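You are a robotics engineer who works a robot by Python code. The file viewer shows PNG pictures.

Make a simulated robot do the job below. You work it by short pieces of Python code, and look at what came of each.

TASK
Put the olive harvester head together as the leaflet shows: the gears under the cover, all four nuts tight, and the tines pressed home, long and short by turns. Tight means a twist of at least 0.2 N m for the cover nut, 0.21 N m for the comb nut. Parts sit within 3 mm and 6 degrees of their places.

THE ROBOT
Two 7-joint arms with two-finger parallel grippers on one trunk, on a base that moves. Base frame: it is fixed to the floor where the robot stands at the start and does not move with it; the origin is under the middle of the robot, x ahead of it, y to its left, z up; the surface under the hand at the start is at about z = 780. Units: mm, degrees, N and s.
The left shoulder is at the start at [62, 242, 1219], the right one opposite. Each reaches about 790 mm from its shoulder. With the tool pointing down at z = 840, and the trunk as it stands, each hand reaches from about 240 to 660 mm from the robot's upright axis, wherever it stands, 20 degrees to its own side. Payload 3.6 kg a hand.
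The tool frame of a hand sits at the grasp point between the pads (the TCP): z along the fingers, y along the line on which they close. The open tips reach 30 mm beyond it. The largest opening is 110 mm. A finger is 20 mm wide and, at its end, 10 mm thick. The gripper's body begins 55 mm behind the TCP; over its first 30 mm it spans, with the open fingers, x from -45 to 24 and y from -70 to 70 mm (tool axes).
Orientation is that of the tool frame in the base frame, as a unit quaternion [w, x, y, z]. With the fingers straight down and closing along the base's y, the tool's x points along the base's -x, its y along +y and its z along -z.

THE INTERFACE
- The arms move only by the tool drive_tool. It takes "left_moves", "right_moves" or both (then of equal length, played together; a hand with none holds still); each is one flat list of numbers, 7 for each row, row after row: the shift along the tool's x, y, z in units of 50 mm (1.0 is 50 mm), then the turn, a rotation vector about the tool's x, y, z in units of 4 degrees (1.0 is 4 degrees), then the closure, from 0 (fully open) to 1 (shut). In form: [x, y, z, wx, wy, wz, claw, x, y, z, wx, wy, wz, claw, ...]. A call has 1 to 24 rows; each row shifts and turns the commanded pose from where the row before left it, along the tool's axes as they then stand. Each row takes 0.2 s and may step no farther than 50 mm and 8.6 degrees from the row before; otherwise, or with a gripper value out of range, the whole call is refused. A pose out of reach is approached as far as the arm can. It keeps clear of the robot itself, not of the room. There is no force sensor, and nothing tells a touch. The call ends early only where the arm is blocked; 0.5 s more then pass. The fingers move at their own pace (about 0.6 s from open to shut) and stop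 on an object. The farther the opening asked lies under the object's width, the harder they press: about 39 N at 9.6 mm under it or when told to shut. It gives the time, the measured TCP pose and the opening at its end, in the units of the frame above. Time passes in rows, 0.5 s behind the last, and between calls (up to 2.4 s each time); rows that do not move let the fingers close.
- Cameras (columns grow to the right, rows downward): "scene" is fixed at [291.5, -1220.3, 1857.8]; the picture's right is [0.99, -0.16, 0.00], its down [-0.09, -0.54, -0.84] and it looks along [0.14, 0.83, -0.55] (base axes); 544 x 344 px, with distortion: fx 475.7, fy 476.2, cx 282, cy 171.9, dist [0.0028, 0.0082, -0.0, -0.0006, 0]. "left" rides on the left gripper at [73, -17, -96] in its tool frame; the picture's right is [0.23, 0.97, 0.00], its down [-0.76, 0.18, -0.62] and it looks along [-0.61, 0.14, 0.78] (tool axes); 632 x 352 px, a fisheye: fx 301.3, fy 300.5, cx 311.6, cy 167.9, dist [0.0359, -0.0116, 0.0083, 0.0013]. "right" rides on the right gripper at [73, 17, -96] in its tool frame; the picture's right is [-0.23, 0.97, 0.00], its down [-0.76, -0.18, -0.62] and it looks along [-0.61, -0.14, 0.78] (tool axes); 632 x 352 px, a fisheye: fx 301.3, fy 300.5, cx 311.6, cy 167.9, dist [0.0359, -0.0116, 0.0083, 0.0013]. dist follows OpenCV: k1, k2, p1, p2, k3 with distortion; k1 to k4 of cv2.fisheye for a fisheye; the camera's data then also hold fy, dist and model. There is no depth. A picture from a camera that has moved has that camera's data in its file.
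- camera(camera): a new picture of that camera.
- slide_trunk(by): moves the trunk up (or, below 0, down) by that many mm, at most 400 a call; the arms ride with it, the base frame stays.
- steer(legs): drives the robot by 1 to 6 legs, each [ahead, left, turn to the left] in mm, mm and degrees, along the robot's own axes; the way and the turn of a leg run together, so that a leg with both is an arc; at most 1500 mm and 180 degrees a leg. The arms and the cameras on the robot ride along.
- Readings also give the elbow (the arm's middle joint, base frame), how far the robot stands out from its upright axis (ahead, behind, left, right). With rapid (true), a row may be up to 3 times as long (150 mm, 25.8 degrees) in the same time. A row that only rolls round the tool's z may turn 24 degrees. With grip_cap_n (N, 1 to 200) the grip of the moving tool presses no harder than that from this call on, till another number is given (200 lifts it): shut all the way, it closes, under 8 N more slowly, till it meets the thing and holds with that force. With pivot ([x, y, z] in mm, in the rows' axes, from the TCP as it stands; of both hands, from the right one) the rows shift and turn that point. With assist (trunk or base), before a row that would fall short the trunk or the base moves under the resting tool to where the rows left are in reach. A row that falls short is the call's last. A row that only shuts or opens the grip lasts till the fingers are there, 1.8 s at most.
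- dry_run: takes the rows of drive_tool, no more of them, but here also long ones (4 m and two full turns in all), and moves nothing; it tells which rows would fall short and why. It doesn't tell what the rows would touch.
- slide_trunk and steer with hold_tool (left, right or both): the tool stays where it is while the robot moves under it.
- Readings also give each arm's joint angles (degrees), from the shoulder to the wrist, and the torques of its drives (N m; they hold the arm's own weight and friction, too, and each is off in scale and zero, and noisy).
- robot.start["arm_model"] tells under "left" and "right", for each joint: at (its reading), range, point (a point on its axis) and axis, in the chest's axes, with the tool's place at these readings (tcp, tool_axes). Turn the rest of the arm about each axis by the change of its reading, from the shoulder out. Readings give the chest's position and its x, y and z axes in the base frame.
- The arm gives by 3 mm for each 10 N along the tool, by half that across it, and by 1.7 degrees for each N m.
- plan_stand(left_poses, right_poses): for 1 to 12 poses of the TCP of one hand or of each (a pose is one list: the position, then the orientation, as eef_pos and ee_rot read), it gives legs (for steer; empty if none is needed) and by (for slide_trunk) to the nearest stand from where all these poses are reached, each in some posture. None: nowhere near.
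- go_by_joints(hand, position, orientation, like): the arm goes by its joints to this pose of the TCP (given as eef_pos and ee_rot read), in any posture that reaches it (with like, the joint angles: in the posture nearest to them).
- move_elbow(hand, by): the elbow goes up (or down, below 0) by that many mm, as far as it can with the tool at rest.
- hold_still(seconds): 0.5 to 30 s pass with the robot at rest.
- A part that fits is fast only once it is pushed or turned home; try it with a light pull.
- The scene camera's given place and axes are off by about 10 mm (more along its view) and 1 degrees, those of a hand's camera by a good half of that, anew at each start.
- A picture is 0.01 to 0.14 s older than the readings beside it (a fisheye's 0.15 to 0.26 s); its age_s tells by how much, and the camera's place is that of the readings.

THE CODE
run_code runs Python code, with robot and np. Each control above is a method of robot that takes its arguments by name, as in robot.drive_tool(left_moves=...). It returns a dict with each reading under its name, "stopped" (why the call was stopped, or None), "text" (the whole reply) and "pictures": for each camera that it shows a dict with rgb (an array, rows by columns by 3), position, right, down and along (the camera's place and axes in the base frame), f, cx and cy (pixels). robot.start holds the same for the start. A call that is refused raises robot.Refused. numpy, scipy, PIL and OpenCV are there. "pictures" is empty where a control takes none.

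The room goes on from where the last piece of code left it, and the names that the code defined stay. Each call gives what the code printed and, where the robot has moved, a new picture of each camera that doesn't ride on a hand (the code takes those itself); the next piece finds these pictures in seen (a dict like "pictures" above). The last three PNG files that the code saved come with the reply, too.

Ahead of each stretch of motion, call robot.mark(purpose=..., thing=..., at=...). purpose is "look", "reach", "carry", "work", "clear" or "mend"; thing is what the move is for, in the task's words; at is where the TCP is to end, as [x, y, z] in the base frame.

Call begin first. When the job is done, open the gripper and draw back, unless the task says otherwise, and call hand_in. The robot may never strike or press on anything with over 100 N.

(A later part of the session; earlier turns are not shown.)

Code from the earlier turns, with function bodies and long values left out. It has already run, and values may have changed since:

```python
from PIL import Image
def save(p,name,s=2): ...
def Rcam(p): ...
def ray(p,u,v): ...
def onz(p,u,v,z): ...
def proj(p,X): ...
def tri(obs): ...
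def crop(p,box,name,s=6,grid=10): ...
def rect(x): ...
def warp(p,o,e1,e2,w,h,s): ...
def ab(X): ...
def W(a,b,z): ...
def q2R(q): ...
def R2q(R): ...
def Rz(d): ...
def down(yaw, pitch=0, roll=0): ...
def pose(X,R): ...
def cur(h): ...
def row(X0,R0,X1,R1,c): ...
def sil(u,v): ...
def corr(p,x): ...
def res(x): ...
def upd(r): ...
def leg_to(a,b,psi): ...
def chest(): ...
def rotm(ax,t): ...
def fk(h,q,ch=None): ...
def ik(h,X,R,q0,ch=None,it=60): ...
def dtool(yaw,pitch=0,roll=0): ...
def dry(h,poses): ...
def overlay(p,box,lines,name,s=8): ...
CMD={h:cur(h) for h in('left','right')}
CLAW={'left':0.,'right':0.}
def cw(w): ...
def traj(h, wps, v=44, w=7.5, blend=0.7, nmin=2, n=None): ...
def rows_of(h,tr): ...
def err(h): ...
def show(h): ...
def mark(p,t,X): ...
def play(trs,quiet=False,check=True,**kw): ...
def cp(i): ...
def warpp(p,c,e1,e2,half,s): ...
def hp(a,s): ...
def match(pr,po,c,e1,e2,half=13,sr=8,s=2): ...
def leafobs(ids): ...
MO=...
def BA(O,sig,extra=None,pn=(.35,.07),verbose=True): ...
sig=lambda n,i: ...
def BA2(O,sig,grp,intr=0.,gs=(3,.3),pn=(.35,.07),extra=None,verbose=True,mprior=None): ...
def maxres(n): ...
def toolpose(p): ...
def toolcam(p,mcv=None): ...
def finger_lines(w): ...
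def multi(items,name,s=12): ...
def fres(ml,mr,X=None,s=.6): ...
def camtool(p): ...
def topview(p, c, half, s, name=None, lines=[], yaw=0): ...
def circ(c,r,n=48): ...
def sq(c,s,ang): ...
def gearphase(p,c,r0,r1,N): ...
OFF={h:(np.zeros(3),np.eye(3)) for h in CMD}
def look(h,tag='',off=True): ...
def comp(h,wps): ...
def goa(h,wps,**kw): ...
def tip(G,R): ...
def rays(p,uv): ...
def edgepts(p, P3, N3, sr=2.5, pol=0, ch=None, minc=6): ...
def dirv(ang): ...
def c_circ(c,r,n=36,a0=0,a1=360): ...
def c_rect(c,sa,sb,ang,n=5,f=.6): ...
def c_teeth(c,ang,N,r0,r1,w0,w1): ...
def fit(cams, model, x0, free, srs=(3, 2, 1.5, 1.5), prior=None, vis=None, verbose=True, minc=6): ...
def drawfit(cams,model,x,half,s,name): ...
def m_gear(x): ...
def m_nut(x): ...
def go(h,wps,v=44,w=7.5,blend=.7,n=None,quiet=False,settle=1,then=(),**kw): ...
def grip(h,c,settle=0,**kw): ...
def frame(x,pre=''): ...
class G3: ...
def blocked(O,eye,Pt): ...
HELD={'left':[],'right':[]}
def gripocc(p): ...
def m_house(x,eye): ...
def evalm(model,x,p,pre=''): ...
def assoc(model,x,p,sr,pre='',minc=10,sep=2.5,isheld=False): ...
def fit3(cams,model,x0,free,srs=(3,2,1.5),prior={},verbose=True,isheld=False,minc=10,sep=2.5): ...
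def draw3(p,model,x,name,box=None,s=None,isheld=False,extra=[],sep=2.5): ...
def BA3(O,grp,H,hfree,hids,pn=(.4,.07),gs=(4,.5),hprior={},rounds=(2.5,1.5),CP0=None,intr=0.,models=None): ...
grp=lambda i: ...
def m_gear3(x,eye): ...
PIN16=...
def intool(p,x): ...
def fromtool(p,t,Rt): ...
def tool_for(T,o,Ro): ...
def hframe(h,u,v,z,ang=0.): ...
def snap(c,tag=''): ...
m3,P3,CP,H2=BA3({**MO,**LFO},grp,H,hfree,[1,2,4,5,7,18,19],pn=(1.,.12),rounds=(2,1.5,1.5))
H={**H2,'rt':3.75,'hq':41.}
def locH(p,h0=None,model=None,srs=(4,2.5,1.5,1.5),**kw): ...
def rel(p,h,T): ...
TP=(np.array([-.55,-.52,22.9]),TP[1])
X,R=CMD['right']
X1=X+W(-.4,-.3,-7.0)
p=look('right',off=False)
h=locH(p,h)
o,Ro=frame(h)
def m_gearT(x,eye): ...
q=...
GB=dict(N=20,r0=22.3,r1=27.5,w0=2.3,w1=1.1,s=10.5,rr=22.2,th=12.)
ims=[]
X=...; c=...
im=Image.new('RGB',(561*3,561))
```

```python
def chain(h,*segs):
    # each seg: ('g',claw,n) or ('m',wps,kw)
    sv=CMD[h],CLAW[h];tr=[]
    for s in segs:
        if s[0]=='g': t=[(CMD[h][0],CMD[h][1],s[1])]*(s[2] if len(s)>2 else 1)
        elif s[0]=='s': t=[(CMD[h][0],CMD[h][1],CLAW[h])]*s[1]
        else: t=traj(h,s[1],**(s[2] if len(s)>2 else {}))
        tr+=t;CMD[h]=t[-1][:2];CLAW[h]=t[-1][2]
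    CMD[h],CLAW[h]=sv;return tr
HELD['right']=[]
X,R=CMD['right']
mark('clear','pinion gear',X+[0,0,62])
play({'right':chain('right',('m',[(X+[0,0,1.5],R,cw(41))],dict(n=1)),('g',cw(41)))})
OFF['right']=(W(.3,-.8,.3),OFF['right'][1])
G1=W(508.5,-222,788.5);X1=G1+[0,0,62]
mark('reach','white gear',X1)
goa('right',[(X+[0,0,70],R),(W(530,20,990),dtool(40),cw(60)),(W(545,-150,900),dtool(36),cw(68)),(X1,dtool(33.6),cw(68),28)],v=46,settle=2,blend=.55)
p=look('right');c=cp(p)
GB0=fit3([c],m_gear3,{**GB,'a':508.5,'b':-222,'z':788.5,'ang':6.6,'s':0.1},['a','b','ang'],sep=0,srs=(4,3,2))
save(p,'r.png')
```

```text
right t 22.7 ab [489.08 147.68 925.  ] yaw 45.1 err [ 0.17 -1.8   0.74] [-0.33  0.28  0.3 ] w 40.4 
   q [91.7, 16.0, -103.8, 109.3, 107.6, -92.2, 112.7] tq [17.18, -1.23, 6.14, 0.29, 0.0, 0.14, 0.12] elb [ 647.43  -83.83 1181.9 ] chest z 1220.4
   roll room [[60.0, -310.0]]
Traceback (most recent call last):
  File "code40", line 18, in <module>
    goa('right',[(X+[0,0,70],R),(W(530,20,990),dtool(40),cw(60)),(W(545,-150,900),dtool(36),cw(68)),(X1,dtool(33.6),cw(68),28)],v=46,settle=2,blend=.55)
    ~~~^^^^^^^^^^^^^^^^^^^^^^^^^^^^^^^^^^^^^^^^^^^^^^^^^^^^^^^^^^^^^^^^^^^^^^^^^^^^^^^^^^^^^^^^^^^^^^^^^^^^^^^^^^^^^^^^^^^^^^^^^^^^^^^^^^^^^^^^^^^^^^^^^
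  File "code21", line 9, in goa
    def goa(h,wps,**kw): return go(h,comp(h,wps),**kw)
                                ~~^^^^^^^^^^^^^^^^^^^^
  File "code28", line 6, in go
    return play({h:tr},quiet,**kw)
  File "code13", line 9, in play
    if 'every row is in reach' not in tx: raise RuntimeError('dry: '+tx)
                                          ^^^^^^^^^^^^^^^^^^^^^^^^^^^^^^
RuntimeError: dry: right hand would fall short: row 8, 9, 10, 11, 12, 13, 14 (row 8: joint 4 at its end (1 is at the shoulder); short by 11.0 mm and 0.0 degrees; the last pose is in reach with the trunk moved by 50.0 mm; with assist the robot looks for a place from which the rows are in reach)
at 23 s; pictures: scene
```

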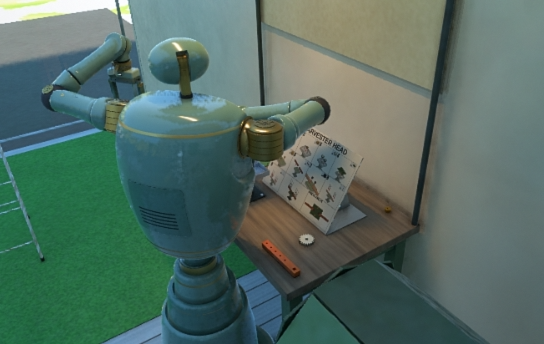

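```python
X,R=CMD['right'];X1=W(523,-222,836)
mark('reach','white gear',X1)
goa('right',[(X+[0,0,68],R),(W(535,25,990),dtool(38),cw(60)),(W(563,-110,890),dtool(34),cw(68)),(X1,dtool(33.6),cw(68),32)],v=46,settle=2,blend=.55)
p=look('right');c=cp(p)
def m_big(x,eye):
    g=G3(eye);N=20;r0,r1,w0,w1=x['r0'],x['r1'],x['w0'],x['w1']
    for k in range(N):
        t=2*np.pi*(k+.5)/N;e=np.array([np.cos(t),np.sin(t),0]);n=np.array([-np.sin(t),np.cos(t),0])
        for sg in(1,-1): g.seg(e*r0+sg*n*w0,e*r1+sg*n*w1,2,.3)
        g.seg(e*r1-n*.3,e*r1+n*.3,1,0)
        t+=np.pi/N;e=np.array([np.cos(t),np.sin(t),0]);n=np.array([-np.sin(t),np.cos(t),0]);g.seg(e*x['rr']-n*.3,e*x['rr']+n*.3,1,0)
    g.rect([0,0,0],x['s']/2,x['s']/2,6,f=.6)
    for o in x.get('occ',[]): g.O.append(o)
    return g
def m_bigP(x):
    c=W(x['a'],x['b'],x['z']);return [c_teeth(c,x['ang']+9,20,x['r0'],x['r1'],x['w0'],x['w1'])+(-1,),c_rect(c,x['s'],x['s'],x['ang'])+(1,)]
g=fit([c],m_bigP,{**GB,'a':508.5,'b':-222,'z':788.5,'ang':51.6},['a','b','ang'],srs=(5,4,3,2))
GB1=fit3([c],m_big,g,['a','b','ang','r1','w0','w1','s','rr'],sep=0)
draw3(c,m_big,GB1,'a.png',sep=0);save(p,'r.png')
```

```text
right t 26.2 ab [ 522.01 -222.07  837.3 ] yaw 33.8 err [-0.69 -0.87  1.6 ] [-0.31  0.27  0.15] w 67.7 
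   q [69.6, 89.2, -119.8, 142.7, 58.8, -70.7, 89.2] tq [5.24, 2.6, 3.16, 2.79, 0.1, 0.12, 0.15] elb [ 559.78 -455.33 1191.6 ] chest z 1220.7
   roll room [[80.0, -260.0]]
pic 22 right act [ 522.74 -223.64  837.03] off [ 0.04 -2.44  1.33] [-0.28  0.08  0.16] rd-cam [-0.73  1.57  0.27]
{'a': 509.36, 'b': -222.11, 'ang': 51.46} n 120 mad px 0.09
a=509.35(0.02) b=-222.11(0.02) ang=51.45(0.05) r1=27.46(0.04) w0=2.19(0.08) w1=1.14(0.08) s=10.55(0.07) rr=22.32(0.04) n 144 mad 0.08
at 26 s; pictures: scene, a.png, r.png
```

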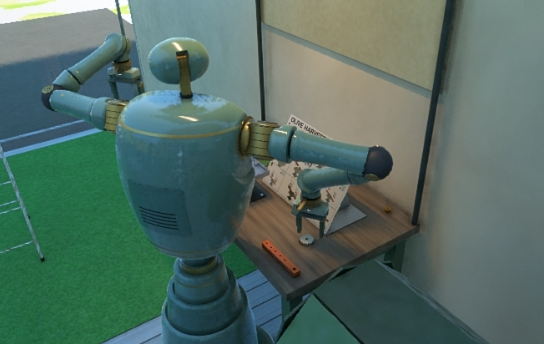

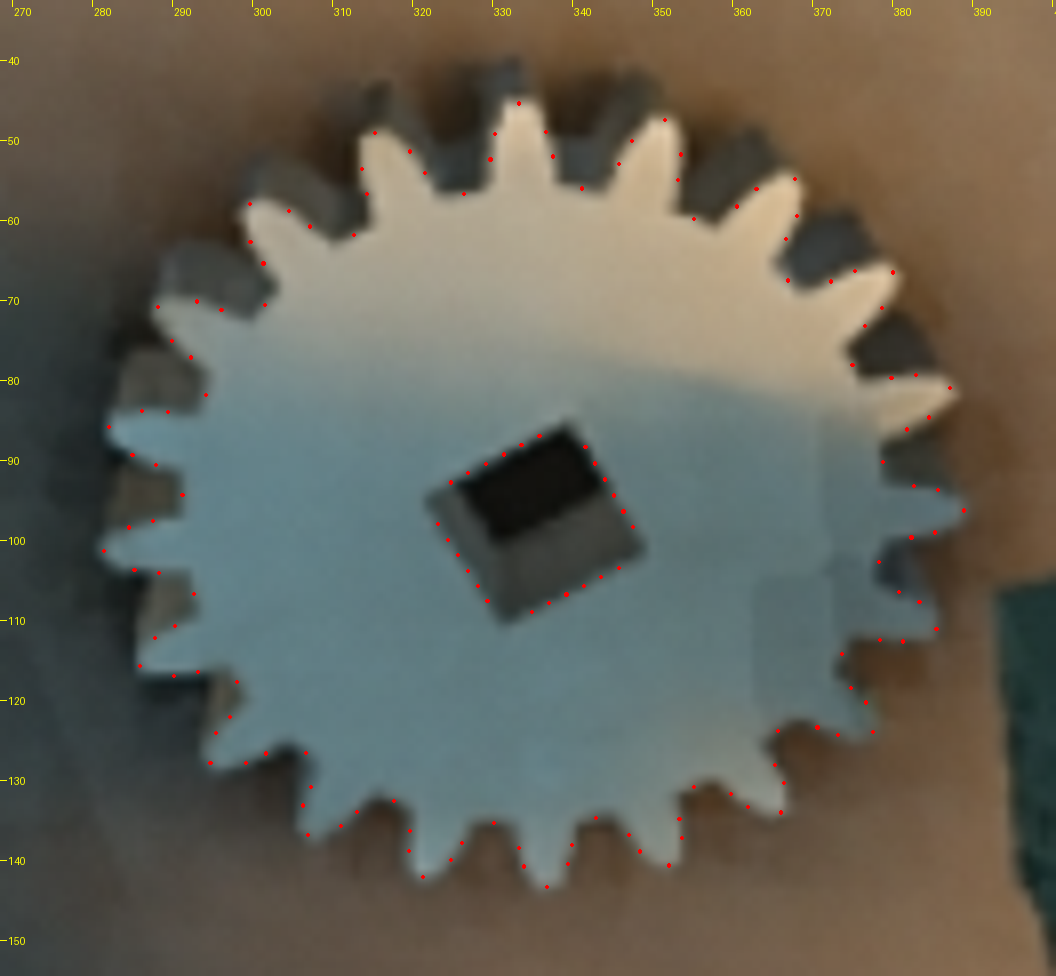

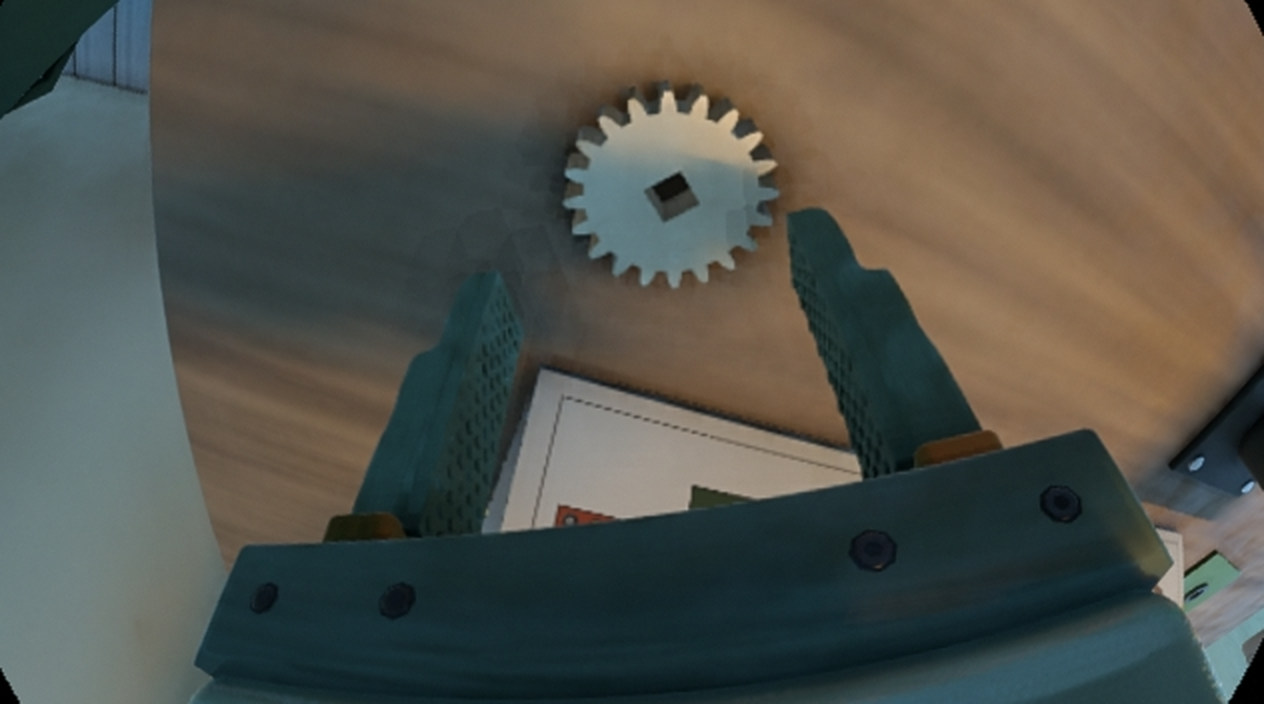

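```python
Rg=dtool(GB1['ang']-18);Gc=W(GB1['a'],GB1['b'],788.5);X1=Gc-Rg@np.array([0,-.5,21.])
mark('reach','white gear',X1)
play({'right':chain('right',('m',comp('right',[(X1+W(2,0,14),Rg),(X1,Rg,cw(63))]),dict(v=14,blend=.4)),('s',1),('g',1.),('s',1))})
p=look('right',off=False);c=cp(p)
q=fit3([c],m_big,{**GB1,'rx':0,'ry':0},['a','b','z','ang'],sep=0,isheld=True);TG=intool(c,q);print(TG[0])
draw3(c,m_big,q,'a.png',sep=0)
```

```text
STOPPED stopped in row 6 (right hand): the arm was blocked; the commanded pose is now the measured one
t: 27.9
left_eef_pos: [-30.2, 553.1, 1150.0]
left_ee_rot: [-0.001, -0.498, 0.867, 0.001]
left_grip_width: 110.0
left_joint angles: [73.7, 85.9, -41.9, 114.1, 161.0, -150.0, 91.3]
left_joint torques: [6.84, 4.5, 6.13, -1.02, -0.01, -0.13, -0.2]
left_elbow: [-238.8, 397.7, 1222.2]
right_eef_pos: [553.6, 10.3, 809.7]
right_ee_rot: [0.001, -0.483, 0.875, 0.001]
right_grip_width: 52.7
right_joint angles: [65.1, 83.8, -122.0, 140.1, 50.0, -68.0, 96.3]
right_joint torques: [4.6, 3.25, 2.82, 2.6, 0.1, 0.24, 0.05]
right_elbow: [707.4, -160.6, 1174.4]
right joints allow a turn about the tool's z of: [70.0, -270.0]
trunk travel left (down, up): [-334.0, 430.0]
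robot x, y, heading: [178.3, 26.2, 59.9]
stands out: [401.0, 325.0, 617.0, 616.0]
chest position: [201.5, 61.2, 1220.7]
chest axes: [[0.4996, 0.858, -0.1194], [-0.8642, 0.5031, -0.0001], [0.06, 0.1032, 0.9929]]
stopped in row 6 (right hand): the arm was blocked; the commanded pose is now the measured one
right t 27.9 ab [ 508.03 -220.2   809.7 ] yaw 33.3 err [0. 0. 0.] [0. 0. 0.] w 52.7 
   q [65.1, 83.8, -122.0, 140.1, 50.0, -68.0, 96.3] tq [4.6, 3.25, 2.82, 2.6, 0.1, 0.24, 0.05] elb [ 577.11 -439.49 1174.4 ] chest z 1220.7
Traceback (most recent call last):
  File "code42", line 4, in <module>
    play({'right':chain('right',('m',comp('right',[(X1+W(2,0,14),Rg),(X1,Rg,cw(63))]),dict(v=14,blend=.4)),('s',1),('g',1.),('s',1))})
    ~~~~^^^^^^^^^^^^^^^^^^^^^^^^^^^^^^^^^^^^^^^^^^^^^^^^^^^^^^^^^^^^^^^^^^^^^^^^^^^^^^^^^^^^^^^^^^^^^^^^^^^^^^^^^^^^^^^^^^^^^^^^^^^^^^
  File "code13", line 16, in play
    raise RuntimeError('stopped')
RuntimeError: stopped
at 28 s; pictures: scene
```

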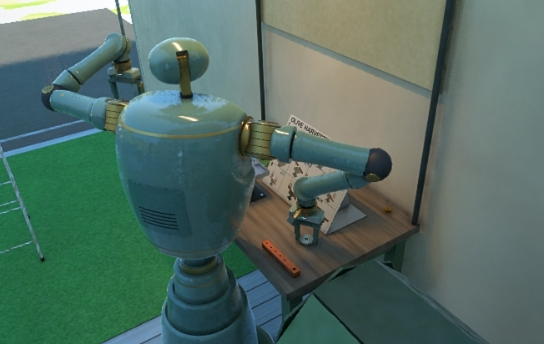

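```python
CLAW['right']=1.
p=look('right',off=False);c=cp(p)
q=fit3([c],m_big,{**GB1,'rx':0,'ry':0},['a','b','z','ang'],sep=0,isheld=True,srs=(5,3,2,1.5));TG=intool(c,q);print(TG[0])
q2=fit3([c],m_big,q,['a','b','z','ang','rx','ry'],sep=0,isheld=True)
draw3(c,m_big,q,'a.png',sep=0,box=(230,60,420,220));save(p,'r.png');s=snap('scene');crop(s,(260,130,400,270),'b.png',7)
```

```text
pic 23 right act [ 508.41 -220.04  808.97] off [ 0.38  0.17 -0.73] [ 0.06 -0.04  0.02] rd-cam [-0.38 -0.17  0.73]
a=508.08(0.10) b=-220.67(0.05) z=787.47(0.15) ang=51.34(0.05) n 128 mad 0.10
[ 0.7  -0.37 21.5 ]
a=508.11(0.12) b=-220.66(0.06) z=787.42(0.20) ang=51.36(0.07) rx=0.03(0.19) ry=-0.08(0.17) n 128 mad 0.09
at 28 s; pictures: a.png, r.png, b.png
```

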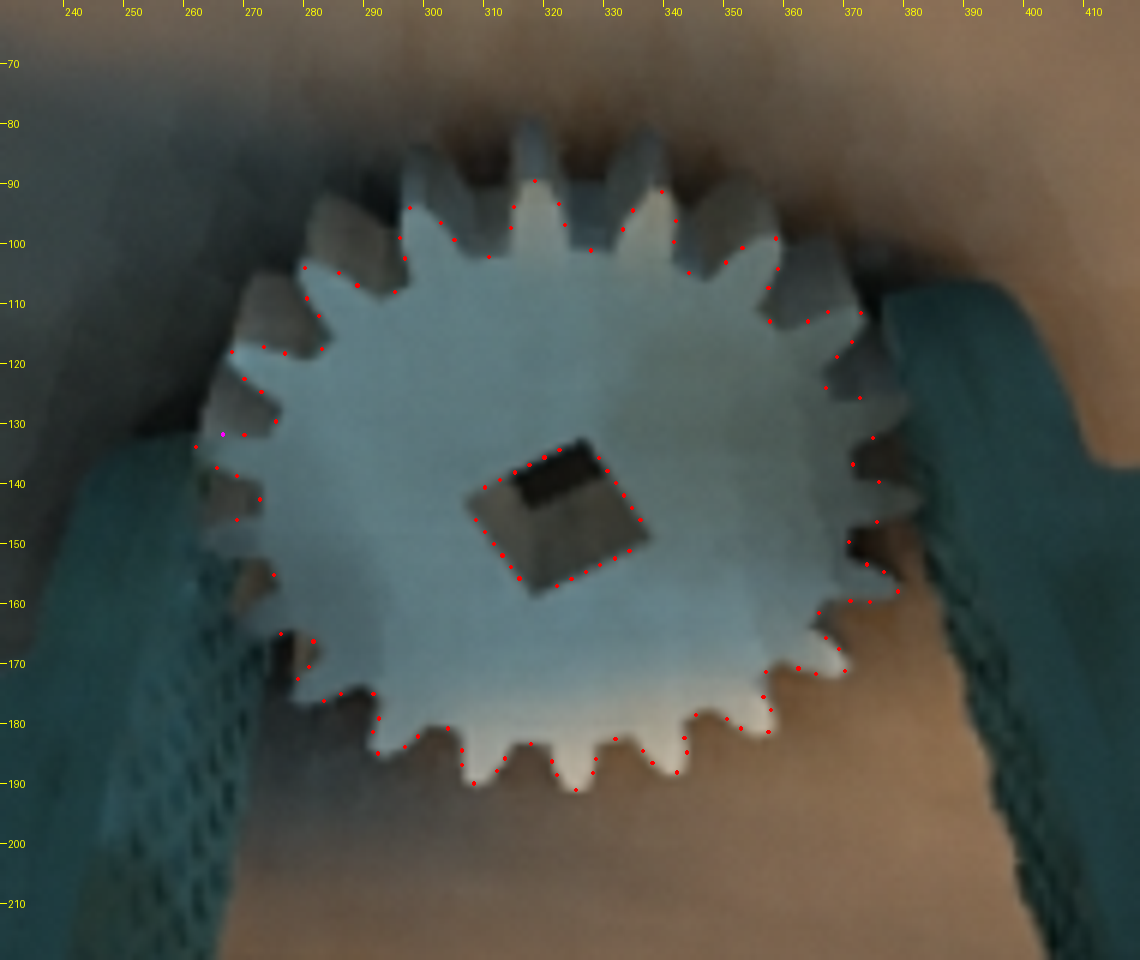

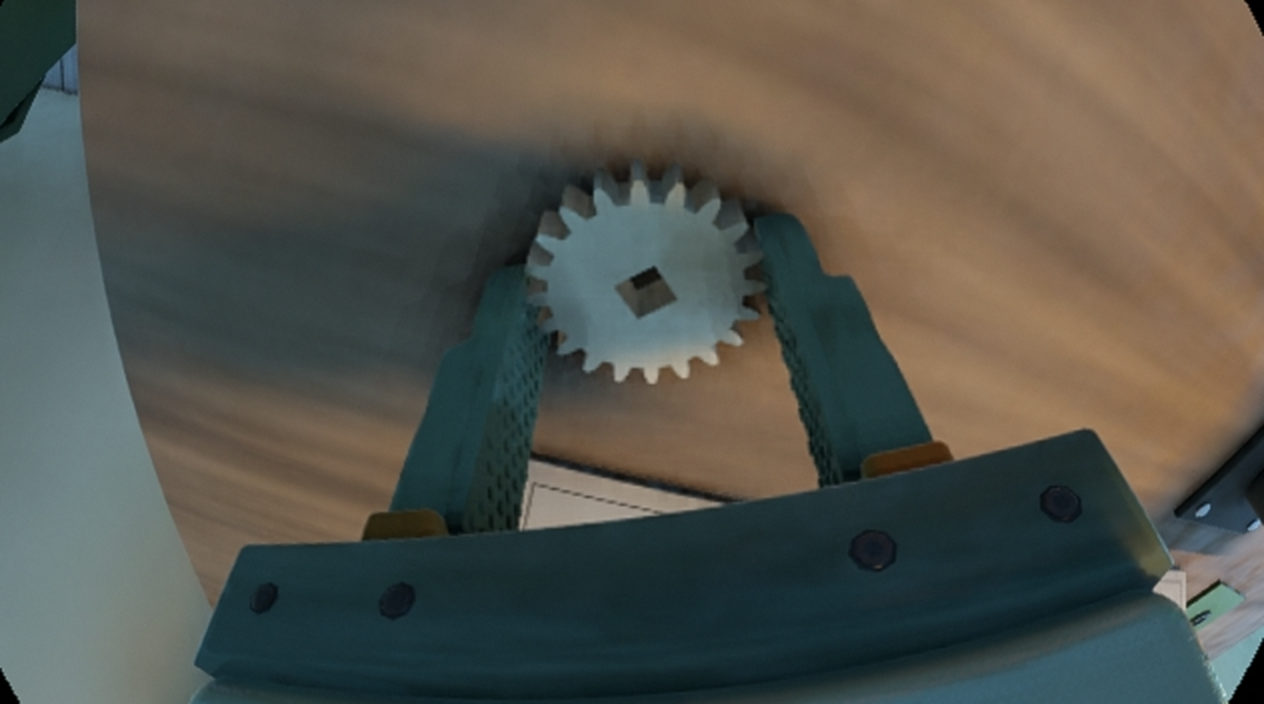

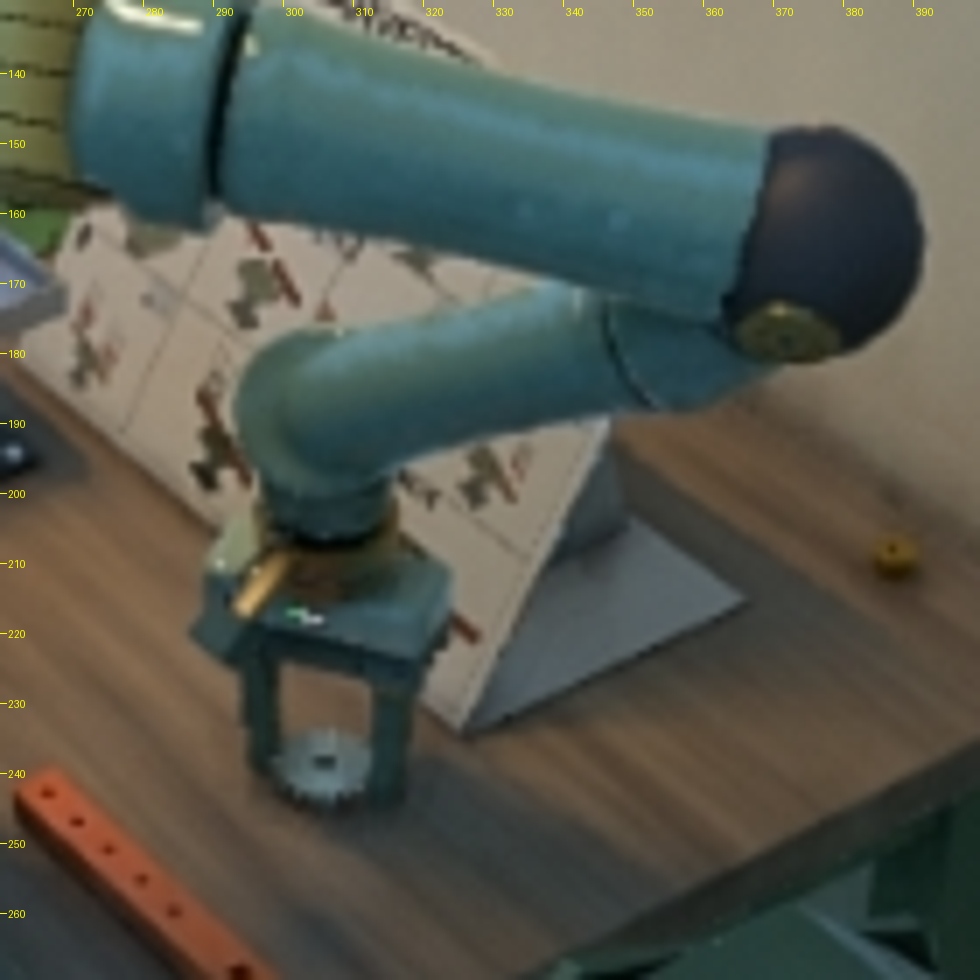

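```python
g=G3(None);g.cyl((.7,-.4),27.5,21.5,33.5,1.5);HELD['right']=g.O
H.update({k:float(np.mean([v])) for k,v in dict(a=489.7,b=148.3,z=890.3,ang=-.17).items()});H['hm']=12.
OFF['right']=(np.zeros(3),np.eye(3))
X1,R1=tool_for(TG,*hframe(H,0,-40,57+12+6,90))
mark('carry','white gear',X1)
X,R=CMD['right']
goa('right',[(X+W(10,0,22),R),(W(563,-110,890),dtool(45)),(W(535,10,990),dtool(62)),(X1+W(5,-12,10),R1),(X1,R1,None,14)],v=46,settle=2,blend=.55)
p=look('right');c=cp(p)
g=G3(None);g.cyl((0,0),17.5,0,12,1);H['occ']=list(g.O)
h=locH(p);q=fit3([c],m_big,{**GB1,**fromtool(c,*TG)},['a','b','z','ang'],sep=0,isheld=True);print(intool(c,q)[0]);rel(p,h,TG)
draw3(c,m_house,h,'a.png',sep=2)
```

```text
right t 30.9 ab [488.57 112.08 986.7 ] yaw 71.7 err [-0.87  3.09 -0.1 ] [-0.28  0.11 -0.14] w 52.7 
   q [98.8, 22.3, -100.1, 120.1, 116.5, -97.1, 91.0] tq [17.0, -0.62, 6.91, 0.07, 0.02, 0.21, 0.1] elb [ 664.59 -117.81 1223.2 ] chest z 1220.5
   roll room [[130.0, -290.0]]
pic 25 right act [489.03 111.72 985.43] off [-0.42  2.72 -1.37] [-0.18  0.05 -0.14] rd-cam [-0.46  0.37  1.27]
a=489.24(0.05) b=148.94(0.08) z=890.35(0.17) ang=-0.21(0.07) rx=0.47(0.19) ry=-0.09(0.17) n 140 mad 0.19
a=488.26(0.14) b=110.95(0.27) z=964.12(0.42) ang=89.43(0.13) n 46 mad 0.26
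[ 0.98  0.47 21.31]
part in housing [  0.16 -37.39  73.89] ang 89.91 tilt [0.14 0.65]
at 31 s; pictures: scene, a.png
```

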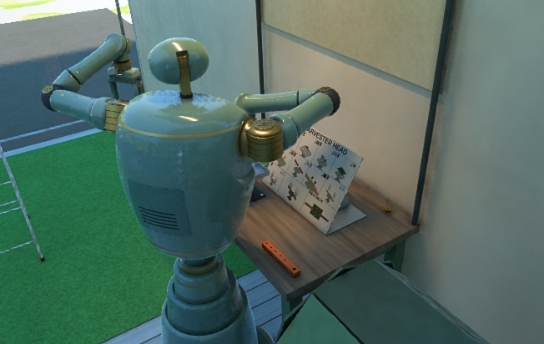

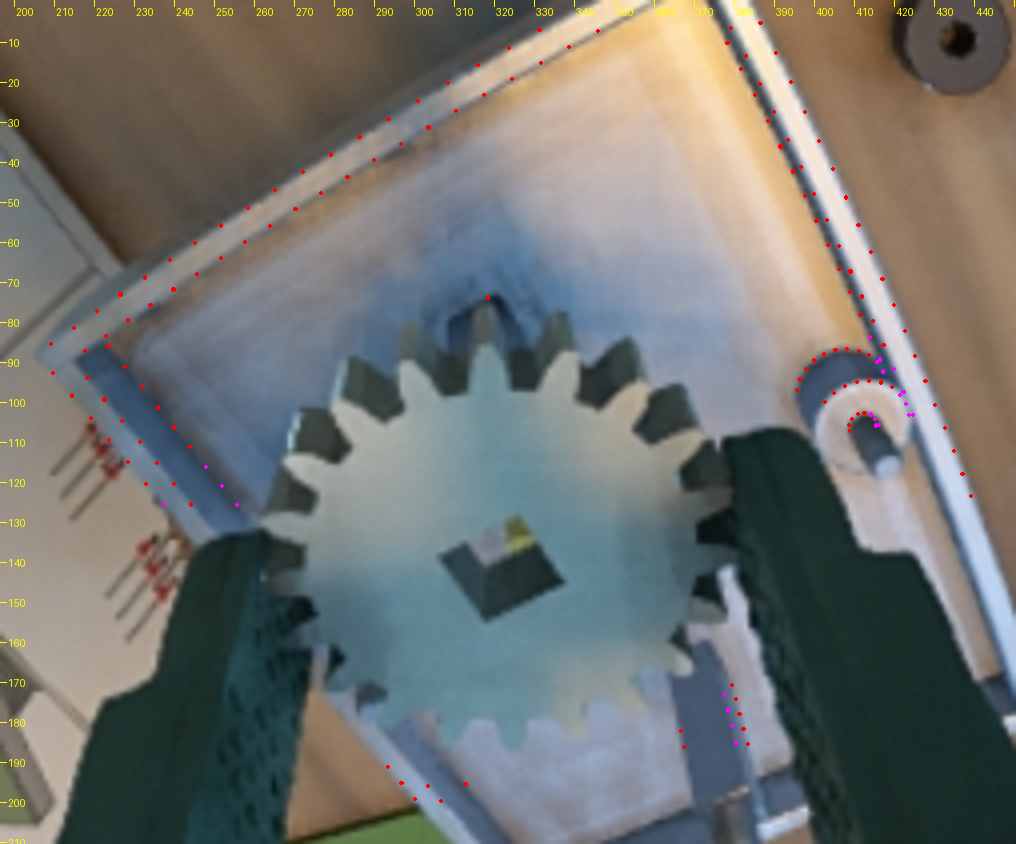

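```python
best=[]
for dx,dz in((2,0),(0,4),(1,2),(0,0)):
    T=(TG[0]+[dx,0,dz],TG[1]);q=fit3([c],m_big,{**GB1,**fromtool(c,*T)},['a','b','z','ang','rx','ry'],sep=0,isheld=True,srs=(4,3,2,1.5));print(intool(c,q)[0]);best.append(q)
draw3(c,m_big,best[0],'a.png',sep=0,isheld=True,box=(235,65,405,200))
```

```text
a=488.89(0.06) b=110.09(0.10) z=961.89(0.18) ang=89.64(0.08) rx=0.07(0.22) ry=0.08(0.20) n 123 mad 0.11
[ 1.6  -0.4  23.54]
a=488.89(0.06) b=110.09(0.10) z=961.89(0.18) ang=89.64(0.08) rx=0.07(0.22) ry=0.08(0.20) n 123 mad 0.11
[ 1.6  -0.4  23.54]
a=488.89(0.06) b=110.09(0.10) z=961.89(0.18) ang=89.64(0.08) rx=0.08(0.22) ry=0.08(0.20) n 123 mad 0.11
[ 1.6  -0.4  23.54]
a=488.89(0.06) b=110.09(0.10) z=961.89(0.18) ang=89.64(0.08) rx=0.08(0.22) ry=0.08(0.20) n 123 mad 0.11
[ 1.6  -0.4  23.54]
at 31 s; pictures: a.png
```

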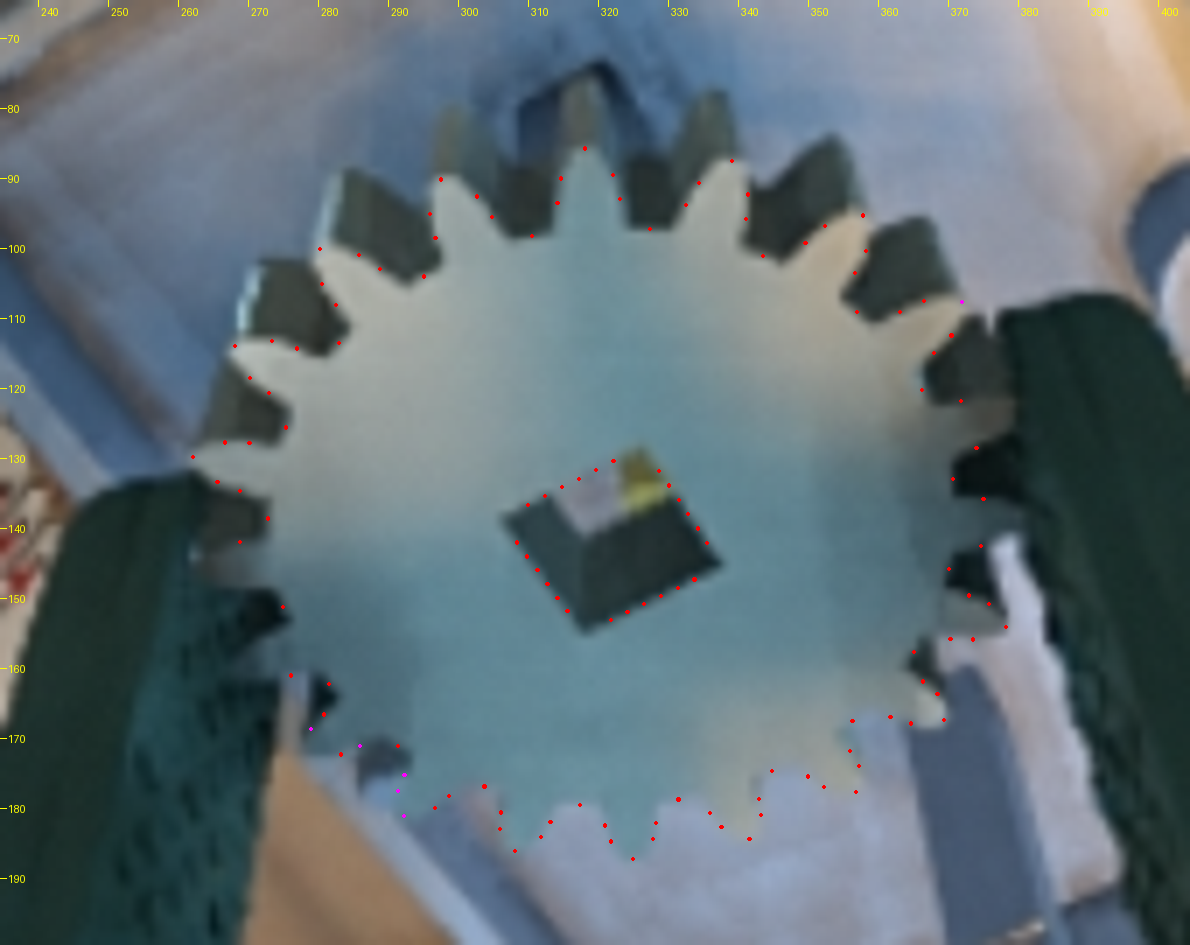

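```python
TG=(np.array([1.7,-.4,23.35]),intool(c,best[0])[1]);g=G3(None);g.cyl((1.7,-.4),27.5,23.3,35.3,1.5);HELD['right']=g.O;p['held']=g.O
h=locH(p);rel(p,h,TG)
X1,R1=tool_for(TG,*hframe(h,0,-40,72,90));X2,R2=tool_for(TG,*hframe(h,0,-40,56.5,90))
mark('work','white gear',X2)
goa('right',[(X1,R1,None,2.5),(X2,R2)],v=7,blend=0,settle=1)
def chk(hand,model,base,T,h0,free=('a','b','z','ang'),off=True,hm=None):
    p=look(hand,off=off);c=cp(p);h=locH(p,h0,hm);rel(p,h,T)
    q=fit3([c],model,{**base,**fromtool(c,*T)},list(free),sep=0,isheld=True,srs=(3,2,1.5));print('   in tool',intool(c,q)[0],'was',T[0]);return p,c,h,q
p,c,h,q=chk('right',m_big,GB1,TG,h)
draw3(c,m_house,h,'a.png',sep=2)
```

```text
a=489.25(0.05) b=148.94(0.08) z=890.32(0.16) ang=-0.22(0.07) rx=0.41(0.18) ry=-0.07(0.14) n 143 mad 0.20
part in housing [ -0.15 -38.42  72.03] ang 89.86 tilt [0.15 0.5 ]
right t 32.2 ab [488.6  109.98 970.9 ] yaw 71.7 err [-0.94  2.65 -0.37] [-0.43  0.04 -0.28] w 52.7 
   q [96.8, 22.7, -101.1, 120.6, 113.0, -96.2, 91.2] tq [17.44, -1.33, 7.04, 0.28, 0.09, 0.18, 0.12] elb [ 664.68 -116.64 1210.3 ] chest z 1220.5
   roll room [[90.0, -290.0]]
pic 26 right act [488.06 109.03 970.19] off [-1.48  1.7  -1.08] [-0.17 -0.07 -0.27] rd-cam [0.54 0.95 0.71]
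a=487.46(0.05) b=149.20(0.08) z=888.73(0.13) ang=-0.17(0.07) rx=0.74(0.14) ry=-0.27(0.23) n 139 mad 0.21
part in housing [  0.95 -40.93  58.63] ang 89.82 tilt [0.09 0.32]
a=488.03(0.05) b=107.61(0.08) z=946.66(0.15) ang=89.65(0.06) n 125 mad 0.10
   in tool [ 1.61 -0.4  23.51] was [ 1.7  -0.4  23.35]
at 32 s; pictures: scene, a.png
```

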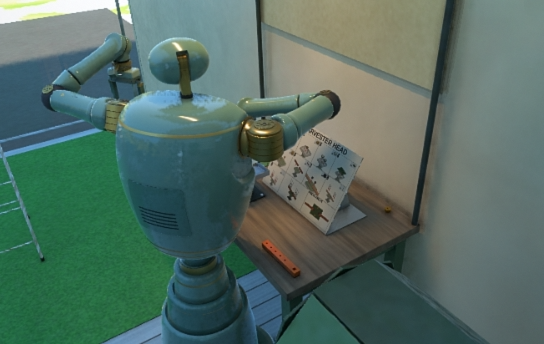

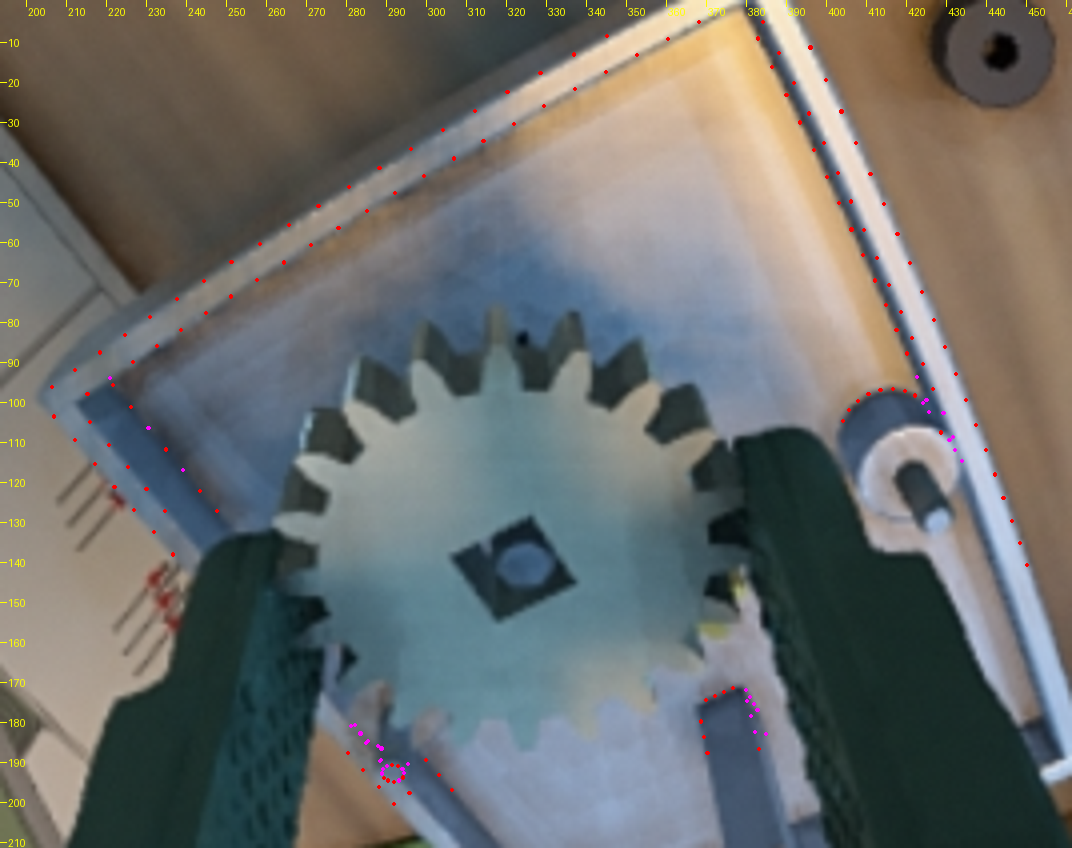

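```python
def m_ring(x,eye):
    g=G3(eye);g.ring([0,0,0],x['r'],20);return g
o,Ro=frame(q)
for dz in(0.,1.,2.):
    s0=ab(onz(c,324.5,140.7,o[2]-dz));rg=fit3([c],m_ring,dict(a=s0[0],b=s0[1],z=s0[2],r=2.95),['a','b','r'],sep=0,isheld=True,verbose=False,srs=(2,1.5))
    print(dz,'shaft - gear',rg['a']-q['a'],rg['b']-q['b'],rg['r'])
for pr in(.15,.05,.01):
    hh=fit3([c],m_house,{**h,'rx':0.,'ry':0.},['a','b','z','ang','rx','ry'],sep=2,prior={'rx':pr,'ry':pr});rel(p,hh,TG)
crop(p,(295,120,350,165),'a.png',16)
```

```text
0.0 shaft - gear -1.366201489996115 0.11597109586061549 2.9855444601046432
1.0 shaft - gear -1.05949471517539 0.6981971480276599 3.012007571400829
2.0 shaft - gear -0.7507910334455801 1.2798255306795454 3.0380994290546823
a=487.45(0.05) b=149.20(0.08) z=888.73(0.13) ang=-0.17(0.07) rx=0.74(0.14) ry=-0.27(0.23) n 139 mad 0.21
part in housing [  0.95 -40.93  58.62] ang 89.81 tilt [0.09 0.32]
a=487.43(0.04) b=149.15(0.07) z=888.77(0.14) ang=-0.12(0.05) rx=0.66(0.14) ry=-0.02(0.06) n 140 mad 0.21
part in housing [  0.68 -40.96  58.53] ang 89.76 tilt [-0.17  0.24]
a=487.50(0.05) b=149.01(0.06) z=888.47(0.12) ang=-0.27(0.05) rx=0.00(0.01) ry=-0.00(0.01) n 139 mad 0.25
part in housing [  0.69 -41.48  58.35] ang 89.91 tilt [-0.19 -0.42]
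at 32 s; pictures: a.png
```

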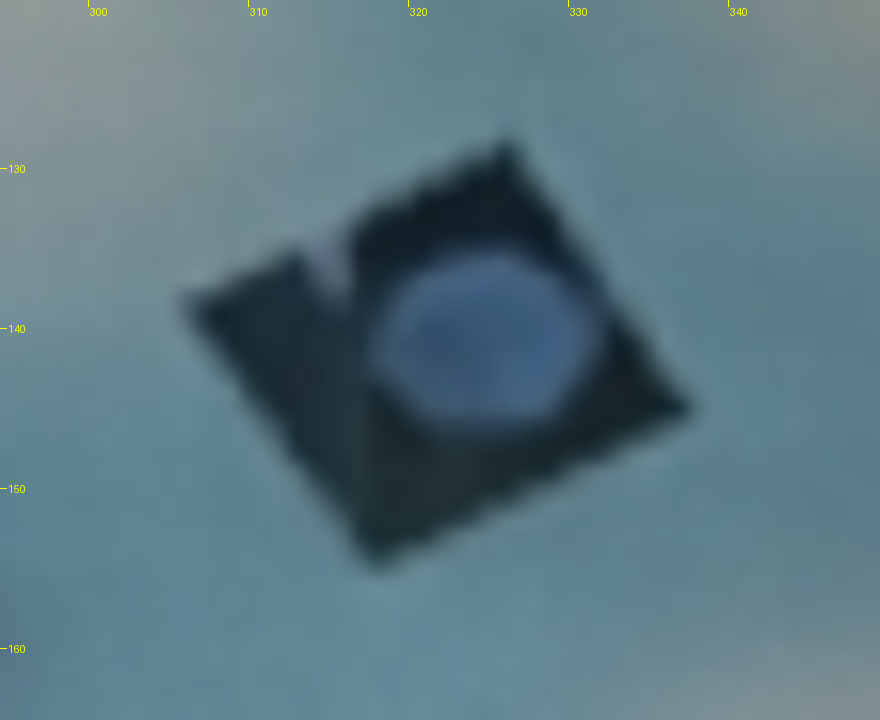

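```python
X,R=CMD['right'];X1=X+W(-1.1,.7,-2);X2=X+W(-1.1,.7,-9.5)
mark('work','white gear',X2)
go('right',[(X1,R,None,2),(X2,R)],v=4,blend=0,settle=1)
p,c,h,q=chk('right',m_big,GB1,TG,h,off=False)
crop(p,(235,65,405,200),'a.png',7)
```

```text
right t 34.2 ab [489.59 111.18 963.5 ] yaw 71.8 err [1.14 3.15 1.73] [-0.17  0.02 -0.12] w 52.7 
   q [95.6, 22.6, -101.7, 120.3, 111.0, -95.6, 91.1] tq [16.78, -0.3, 5.91, 1.03, 0.54, -0.02, 0.12] elb [ 663.38 -116.6  1204.9 ] chest z 1218.8
   roll room [[90.0, -290.0]]
pic 27 right act [488.73 110.25 961.02] off [ 0.28  2.22 -0.75] [-0.07 -0.1  -0.28] rd-cam [0.86 0.93 2.48]
a=489.02(0.05) b=149.31(0.07) z=891.13(0.13) ang=-0.13(0.05) rx=0.70(0.07) ry=-0.18(0.08) n 145 mad 0.23
part in housing [ -0.1  -39.95  47.01] ang 89.76 tilt [-0.04  0.17]
a=488.70(0.05) b=108.88(0.09) z=937.45(0.16) ang=89.68(0.06) n 119 mad 0.10
   in tool [ 1.6  -0.39 23.55] was [ 1.7  -0.4  23.35]
at 34 s; pictures: scene, a.png
```

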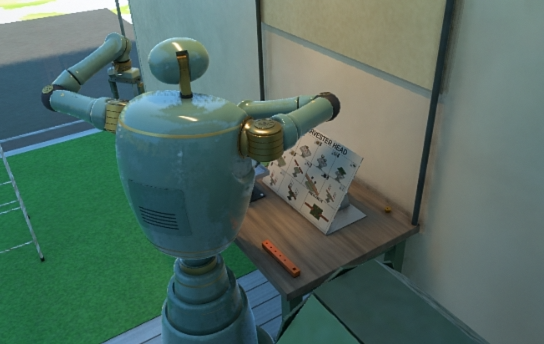

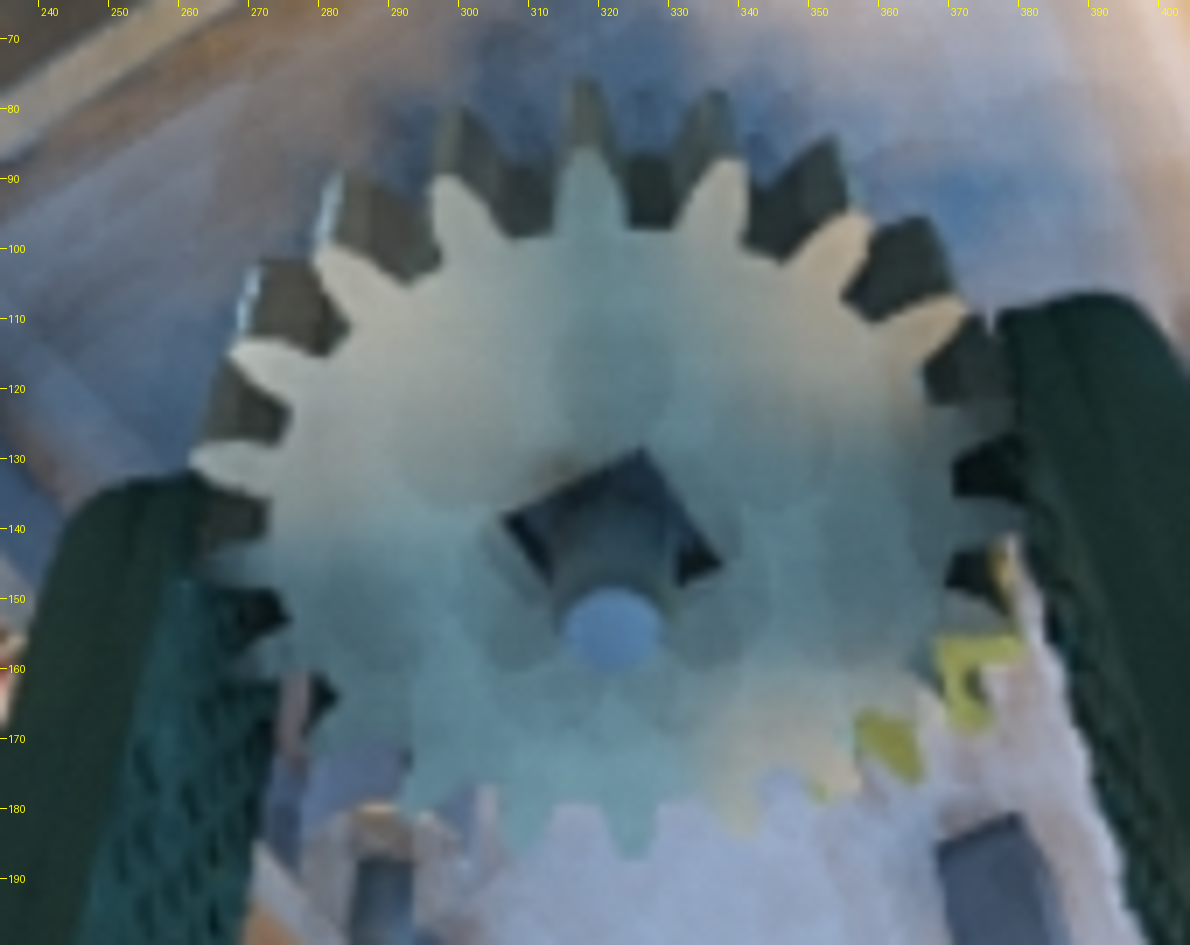

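```python
X,R=CMD['right'];X2=X+W(0,0,-27.3);R2=Rz(.3)@R
mark('work','white gear',X2)
go('right',[(X+W(0,0,-20),R2,None,9),(X2,R2)],v=4.5,blend=.3,settle=1)
p,c,h,q=chk('right',m_big,GB1,TG,h,off=False)
crop(p,(215,65,425,230),'a.png',6)
```

```text
right t 35.7 ab [489.97 110.57 934.5 ] yaw 72.1 err [1.52 2.54 0.03] [-0.02 -0.04 -0.17] w 52.7 
   q [91.1, 22.5, -102.4, 118.8, 106.1, -95.1, 89.9] tq [15.95, 0.06, 5.86, 1.11, 0.26, 0.08, 0.06] elb [ 661.03 -117.17 1181.9 ] chest z 1219.7
   roll room [[90.0, -290.0]]
pic 28 right act [488.57 109.52 933.68] off [ 0.12  1.49 -0.79] [ 0.05 -0.   -0.12] rd-cam [1.4  1.05 0.82]
a=488.51(0.04) b=148.32(0.07) z=889.28(0.12) ang=0.14(0.05) rx=0.22(0.11) ry=-0.08(0.06) n 127 mad 0.21
part in housing [ -0.1  -40.14  21.19] ang 89.95 tilt [-0.04 -0.42]
a=488.52(0.05) b=108.17(0.09) z=910.14(0.16) ang=90.09(0.07) n 99 mad 0.14
   in tool [ 1.62 -0.41 23.53] was [ 1.7  -0.4  23.35]
at 36 s; pictures: scene, a.png
```

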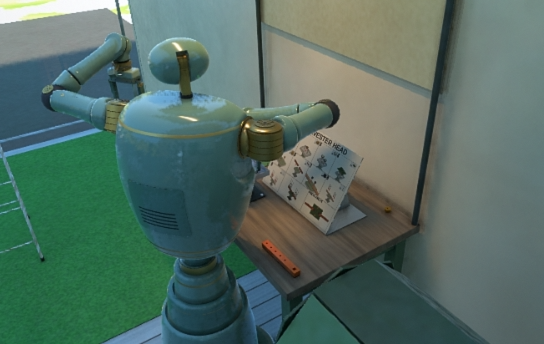

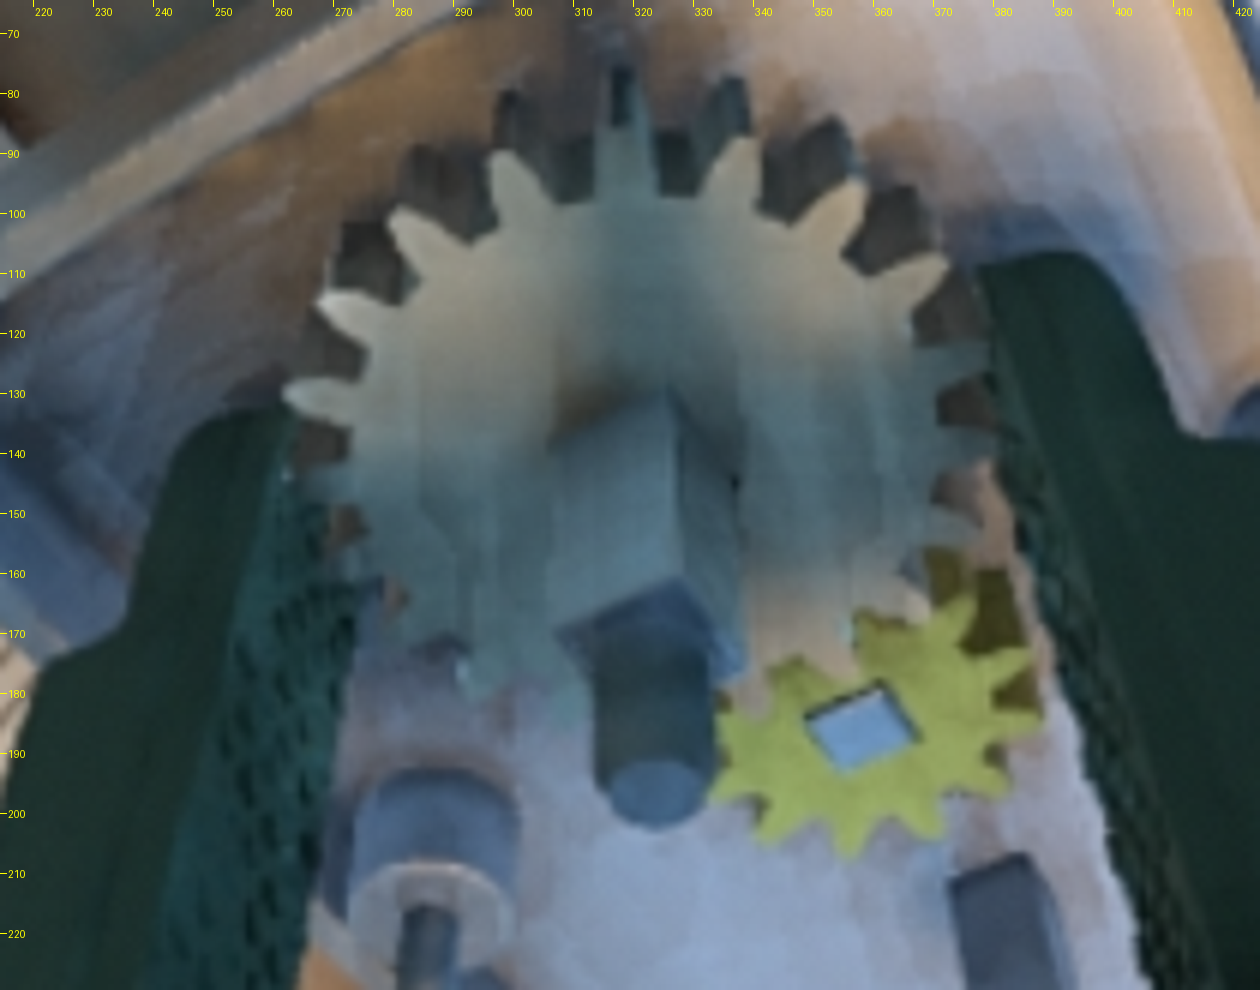

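```python
X,R=CMD['right'];X2=X+W(0,0,-9.6)
mark('work','white gear',X2)
go('right',[(X2,R)],v=4.5,settle=0)
p28=look('right',off=False)
HELD['right']=[]
X3=X2+W(2,-6,68)
mark('clear','white gear',X3)
play({'right':chain('right',('m',[(X2+[0,0,1],R,cw(62))],dict(n=1)),('s',1),('m',[(X2+[0,0,50],R),(X3,R)],dict(v=32)),('s',1))})
p=look('right');c=cp(p)
g=G3(None);g.cyl((0,0),17.5,0,12,1);g.cyl((0,-40),27.5,0,12,1);H['occ']=list(g.O)
h=locH(p);o,Ro=hframe(h,0,-40,12);o=ab(o)
q=fit3([c],m_big,{**GB1,'a':o[0],'b':o[1],'z':o[2],'ang':0,'rx':h['rx'],'ry':h['ry']},['a','b','z','ang'],sep=0)
print('gear in housing',frame(h)[1].T@(frame(q)[0]-frame(h)[0]))
draw3(c,m_big,q,'a.png',sep=0,box=(190,0,480,200))
for i,uvs in((11,[(195,83),(150,116),(110,160)]),(16,[(226,131),(150,200),(95,262)])):
    print([ab(onz(cp(i),*uv,0)).round(0).tolist() for uv in uvs])
```

```text
right t 36.7 ab [488.22 109.39 926.8 ] yaw 72.1 err [-0.23  1.36  1.93] [-0.02 -0.04 -0.09] w 52.7 
   q [90.2, 22.3, -102.9, 118.3, 105.0, -94.8, 89.7] tq [14.06, -1.67, 4.49, 1.78, 0.59, 0.42, 0.13] elb [ 656.52 -118.86 1181.1 ] chest z 1219.8
   roll room [[90.0, -270.0]]
pic 29 right act [488.35 108.98 927.19] off [-0.1   0.95  2.31] [-0.13 -0.17 -0.23] rd-cam [-0.12  0.41 -0.39]
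right t 38.5 ab [491.96 102.41 992.1 ] yaw 72.1 err [ 1.52  0.38 -0.77] [-0.13 -0.08 -0.1 ] w 61.8 
   q [99.8, 24.4, -99.9, 122.8, 116.5, -97.0, 91.1] tq [16.12, -0.94, 6.58, -0.17, 0.0, 0.17, 0.08] elb [ 668.26 -123.   1228.2 ] chest z 1219.7
   roll room [[130.0, -300.0]]
pic 30 right act [490.73 100.17 990.52] off [ 0.28 -1.86 -2.35] [-0.05 -0.06 -0.12] rd-cam [1.23 2.24 1.58]
a=488.25(0.05) b=148.21(0.06) z=888.92(0.12) ang=-0.35(0.05) rx=0.17(0.09) ry=-0.11(0.07) n 228 mad 0.20
a=488.01(0.08) b=108.29(0.15) z=900.53(0.35) ang=-0.02(0.08) n 127 mad 0.15
gear in housing [  0.03 -39.89  11.73]
[[919.0, -928.0, 0.0], [869.0, -1196.0, 0.0], [839.0, -1613.0, 0.0]]
[[918.0, -891.0, 0.0], [897.0, -1460.0, -0.0], [892.0, -2419.0, 0.0]]
at 38 s; pictures: scene, a.png
```

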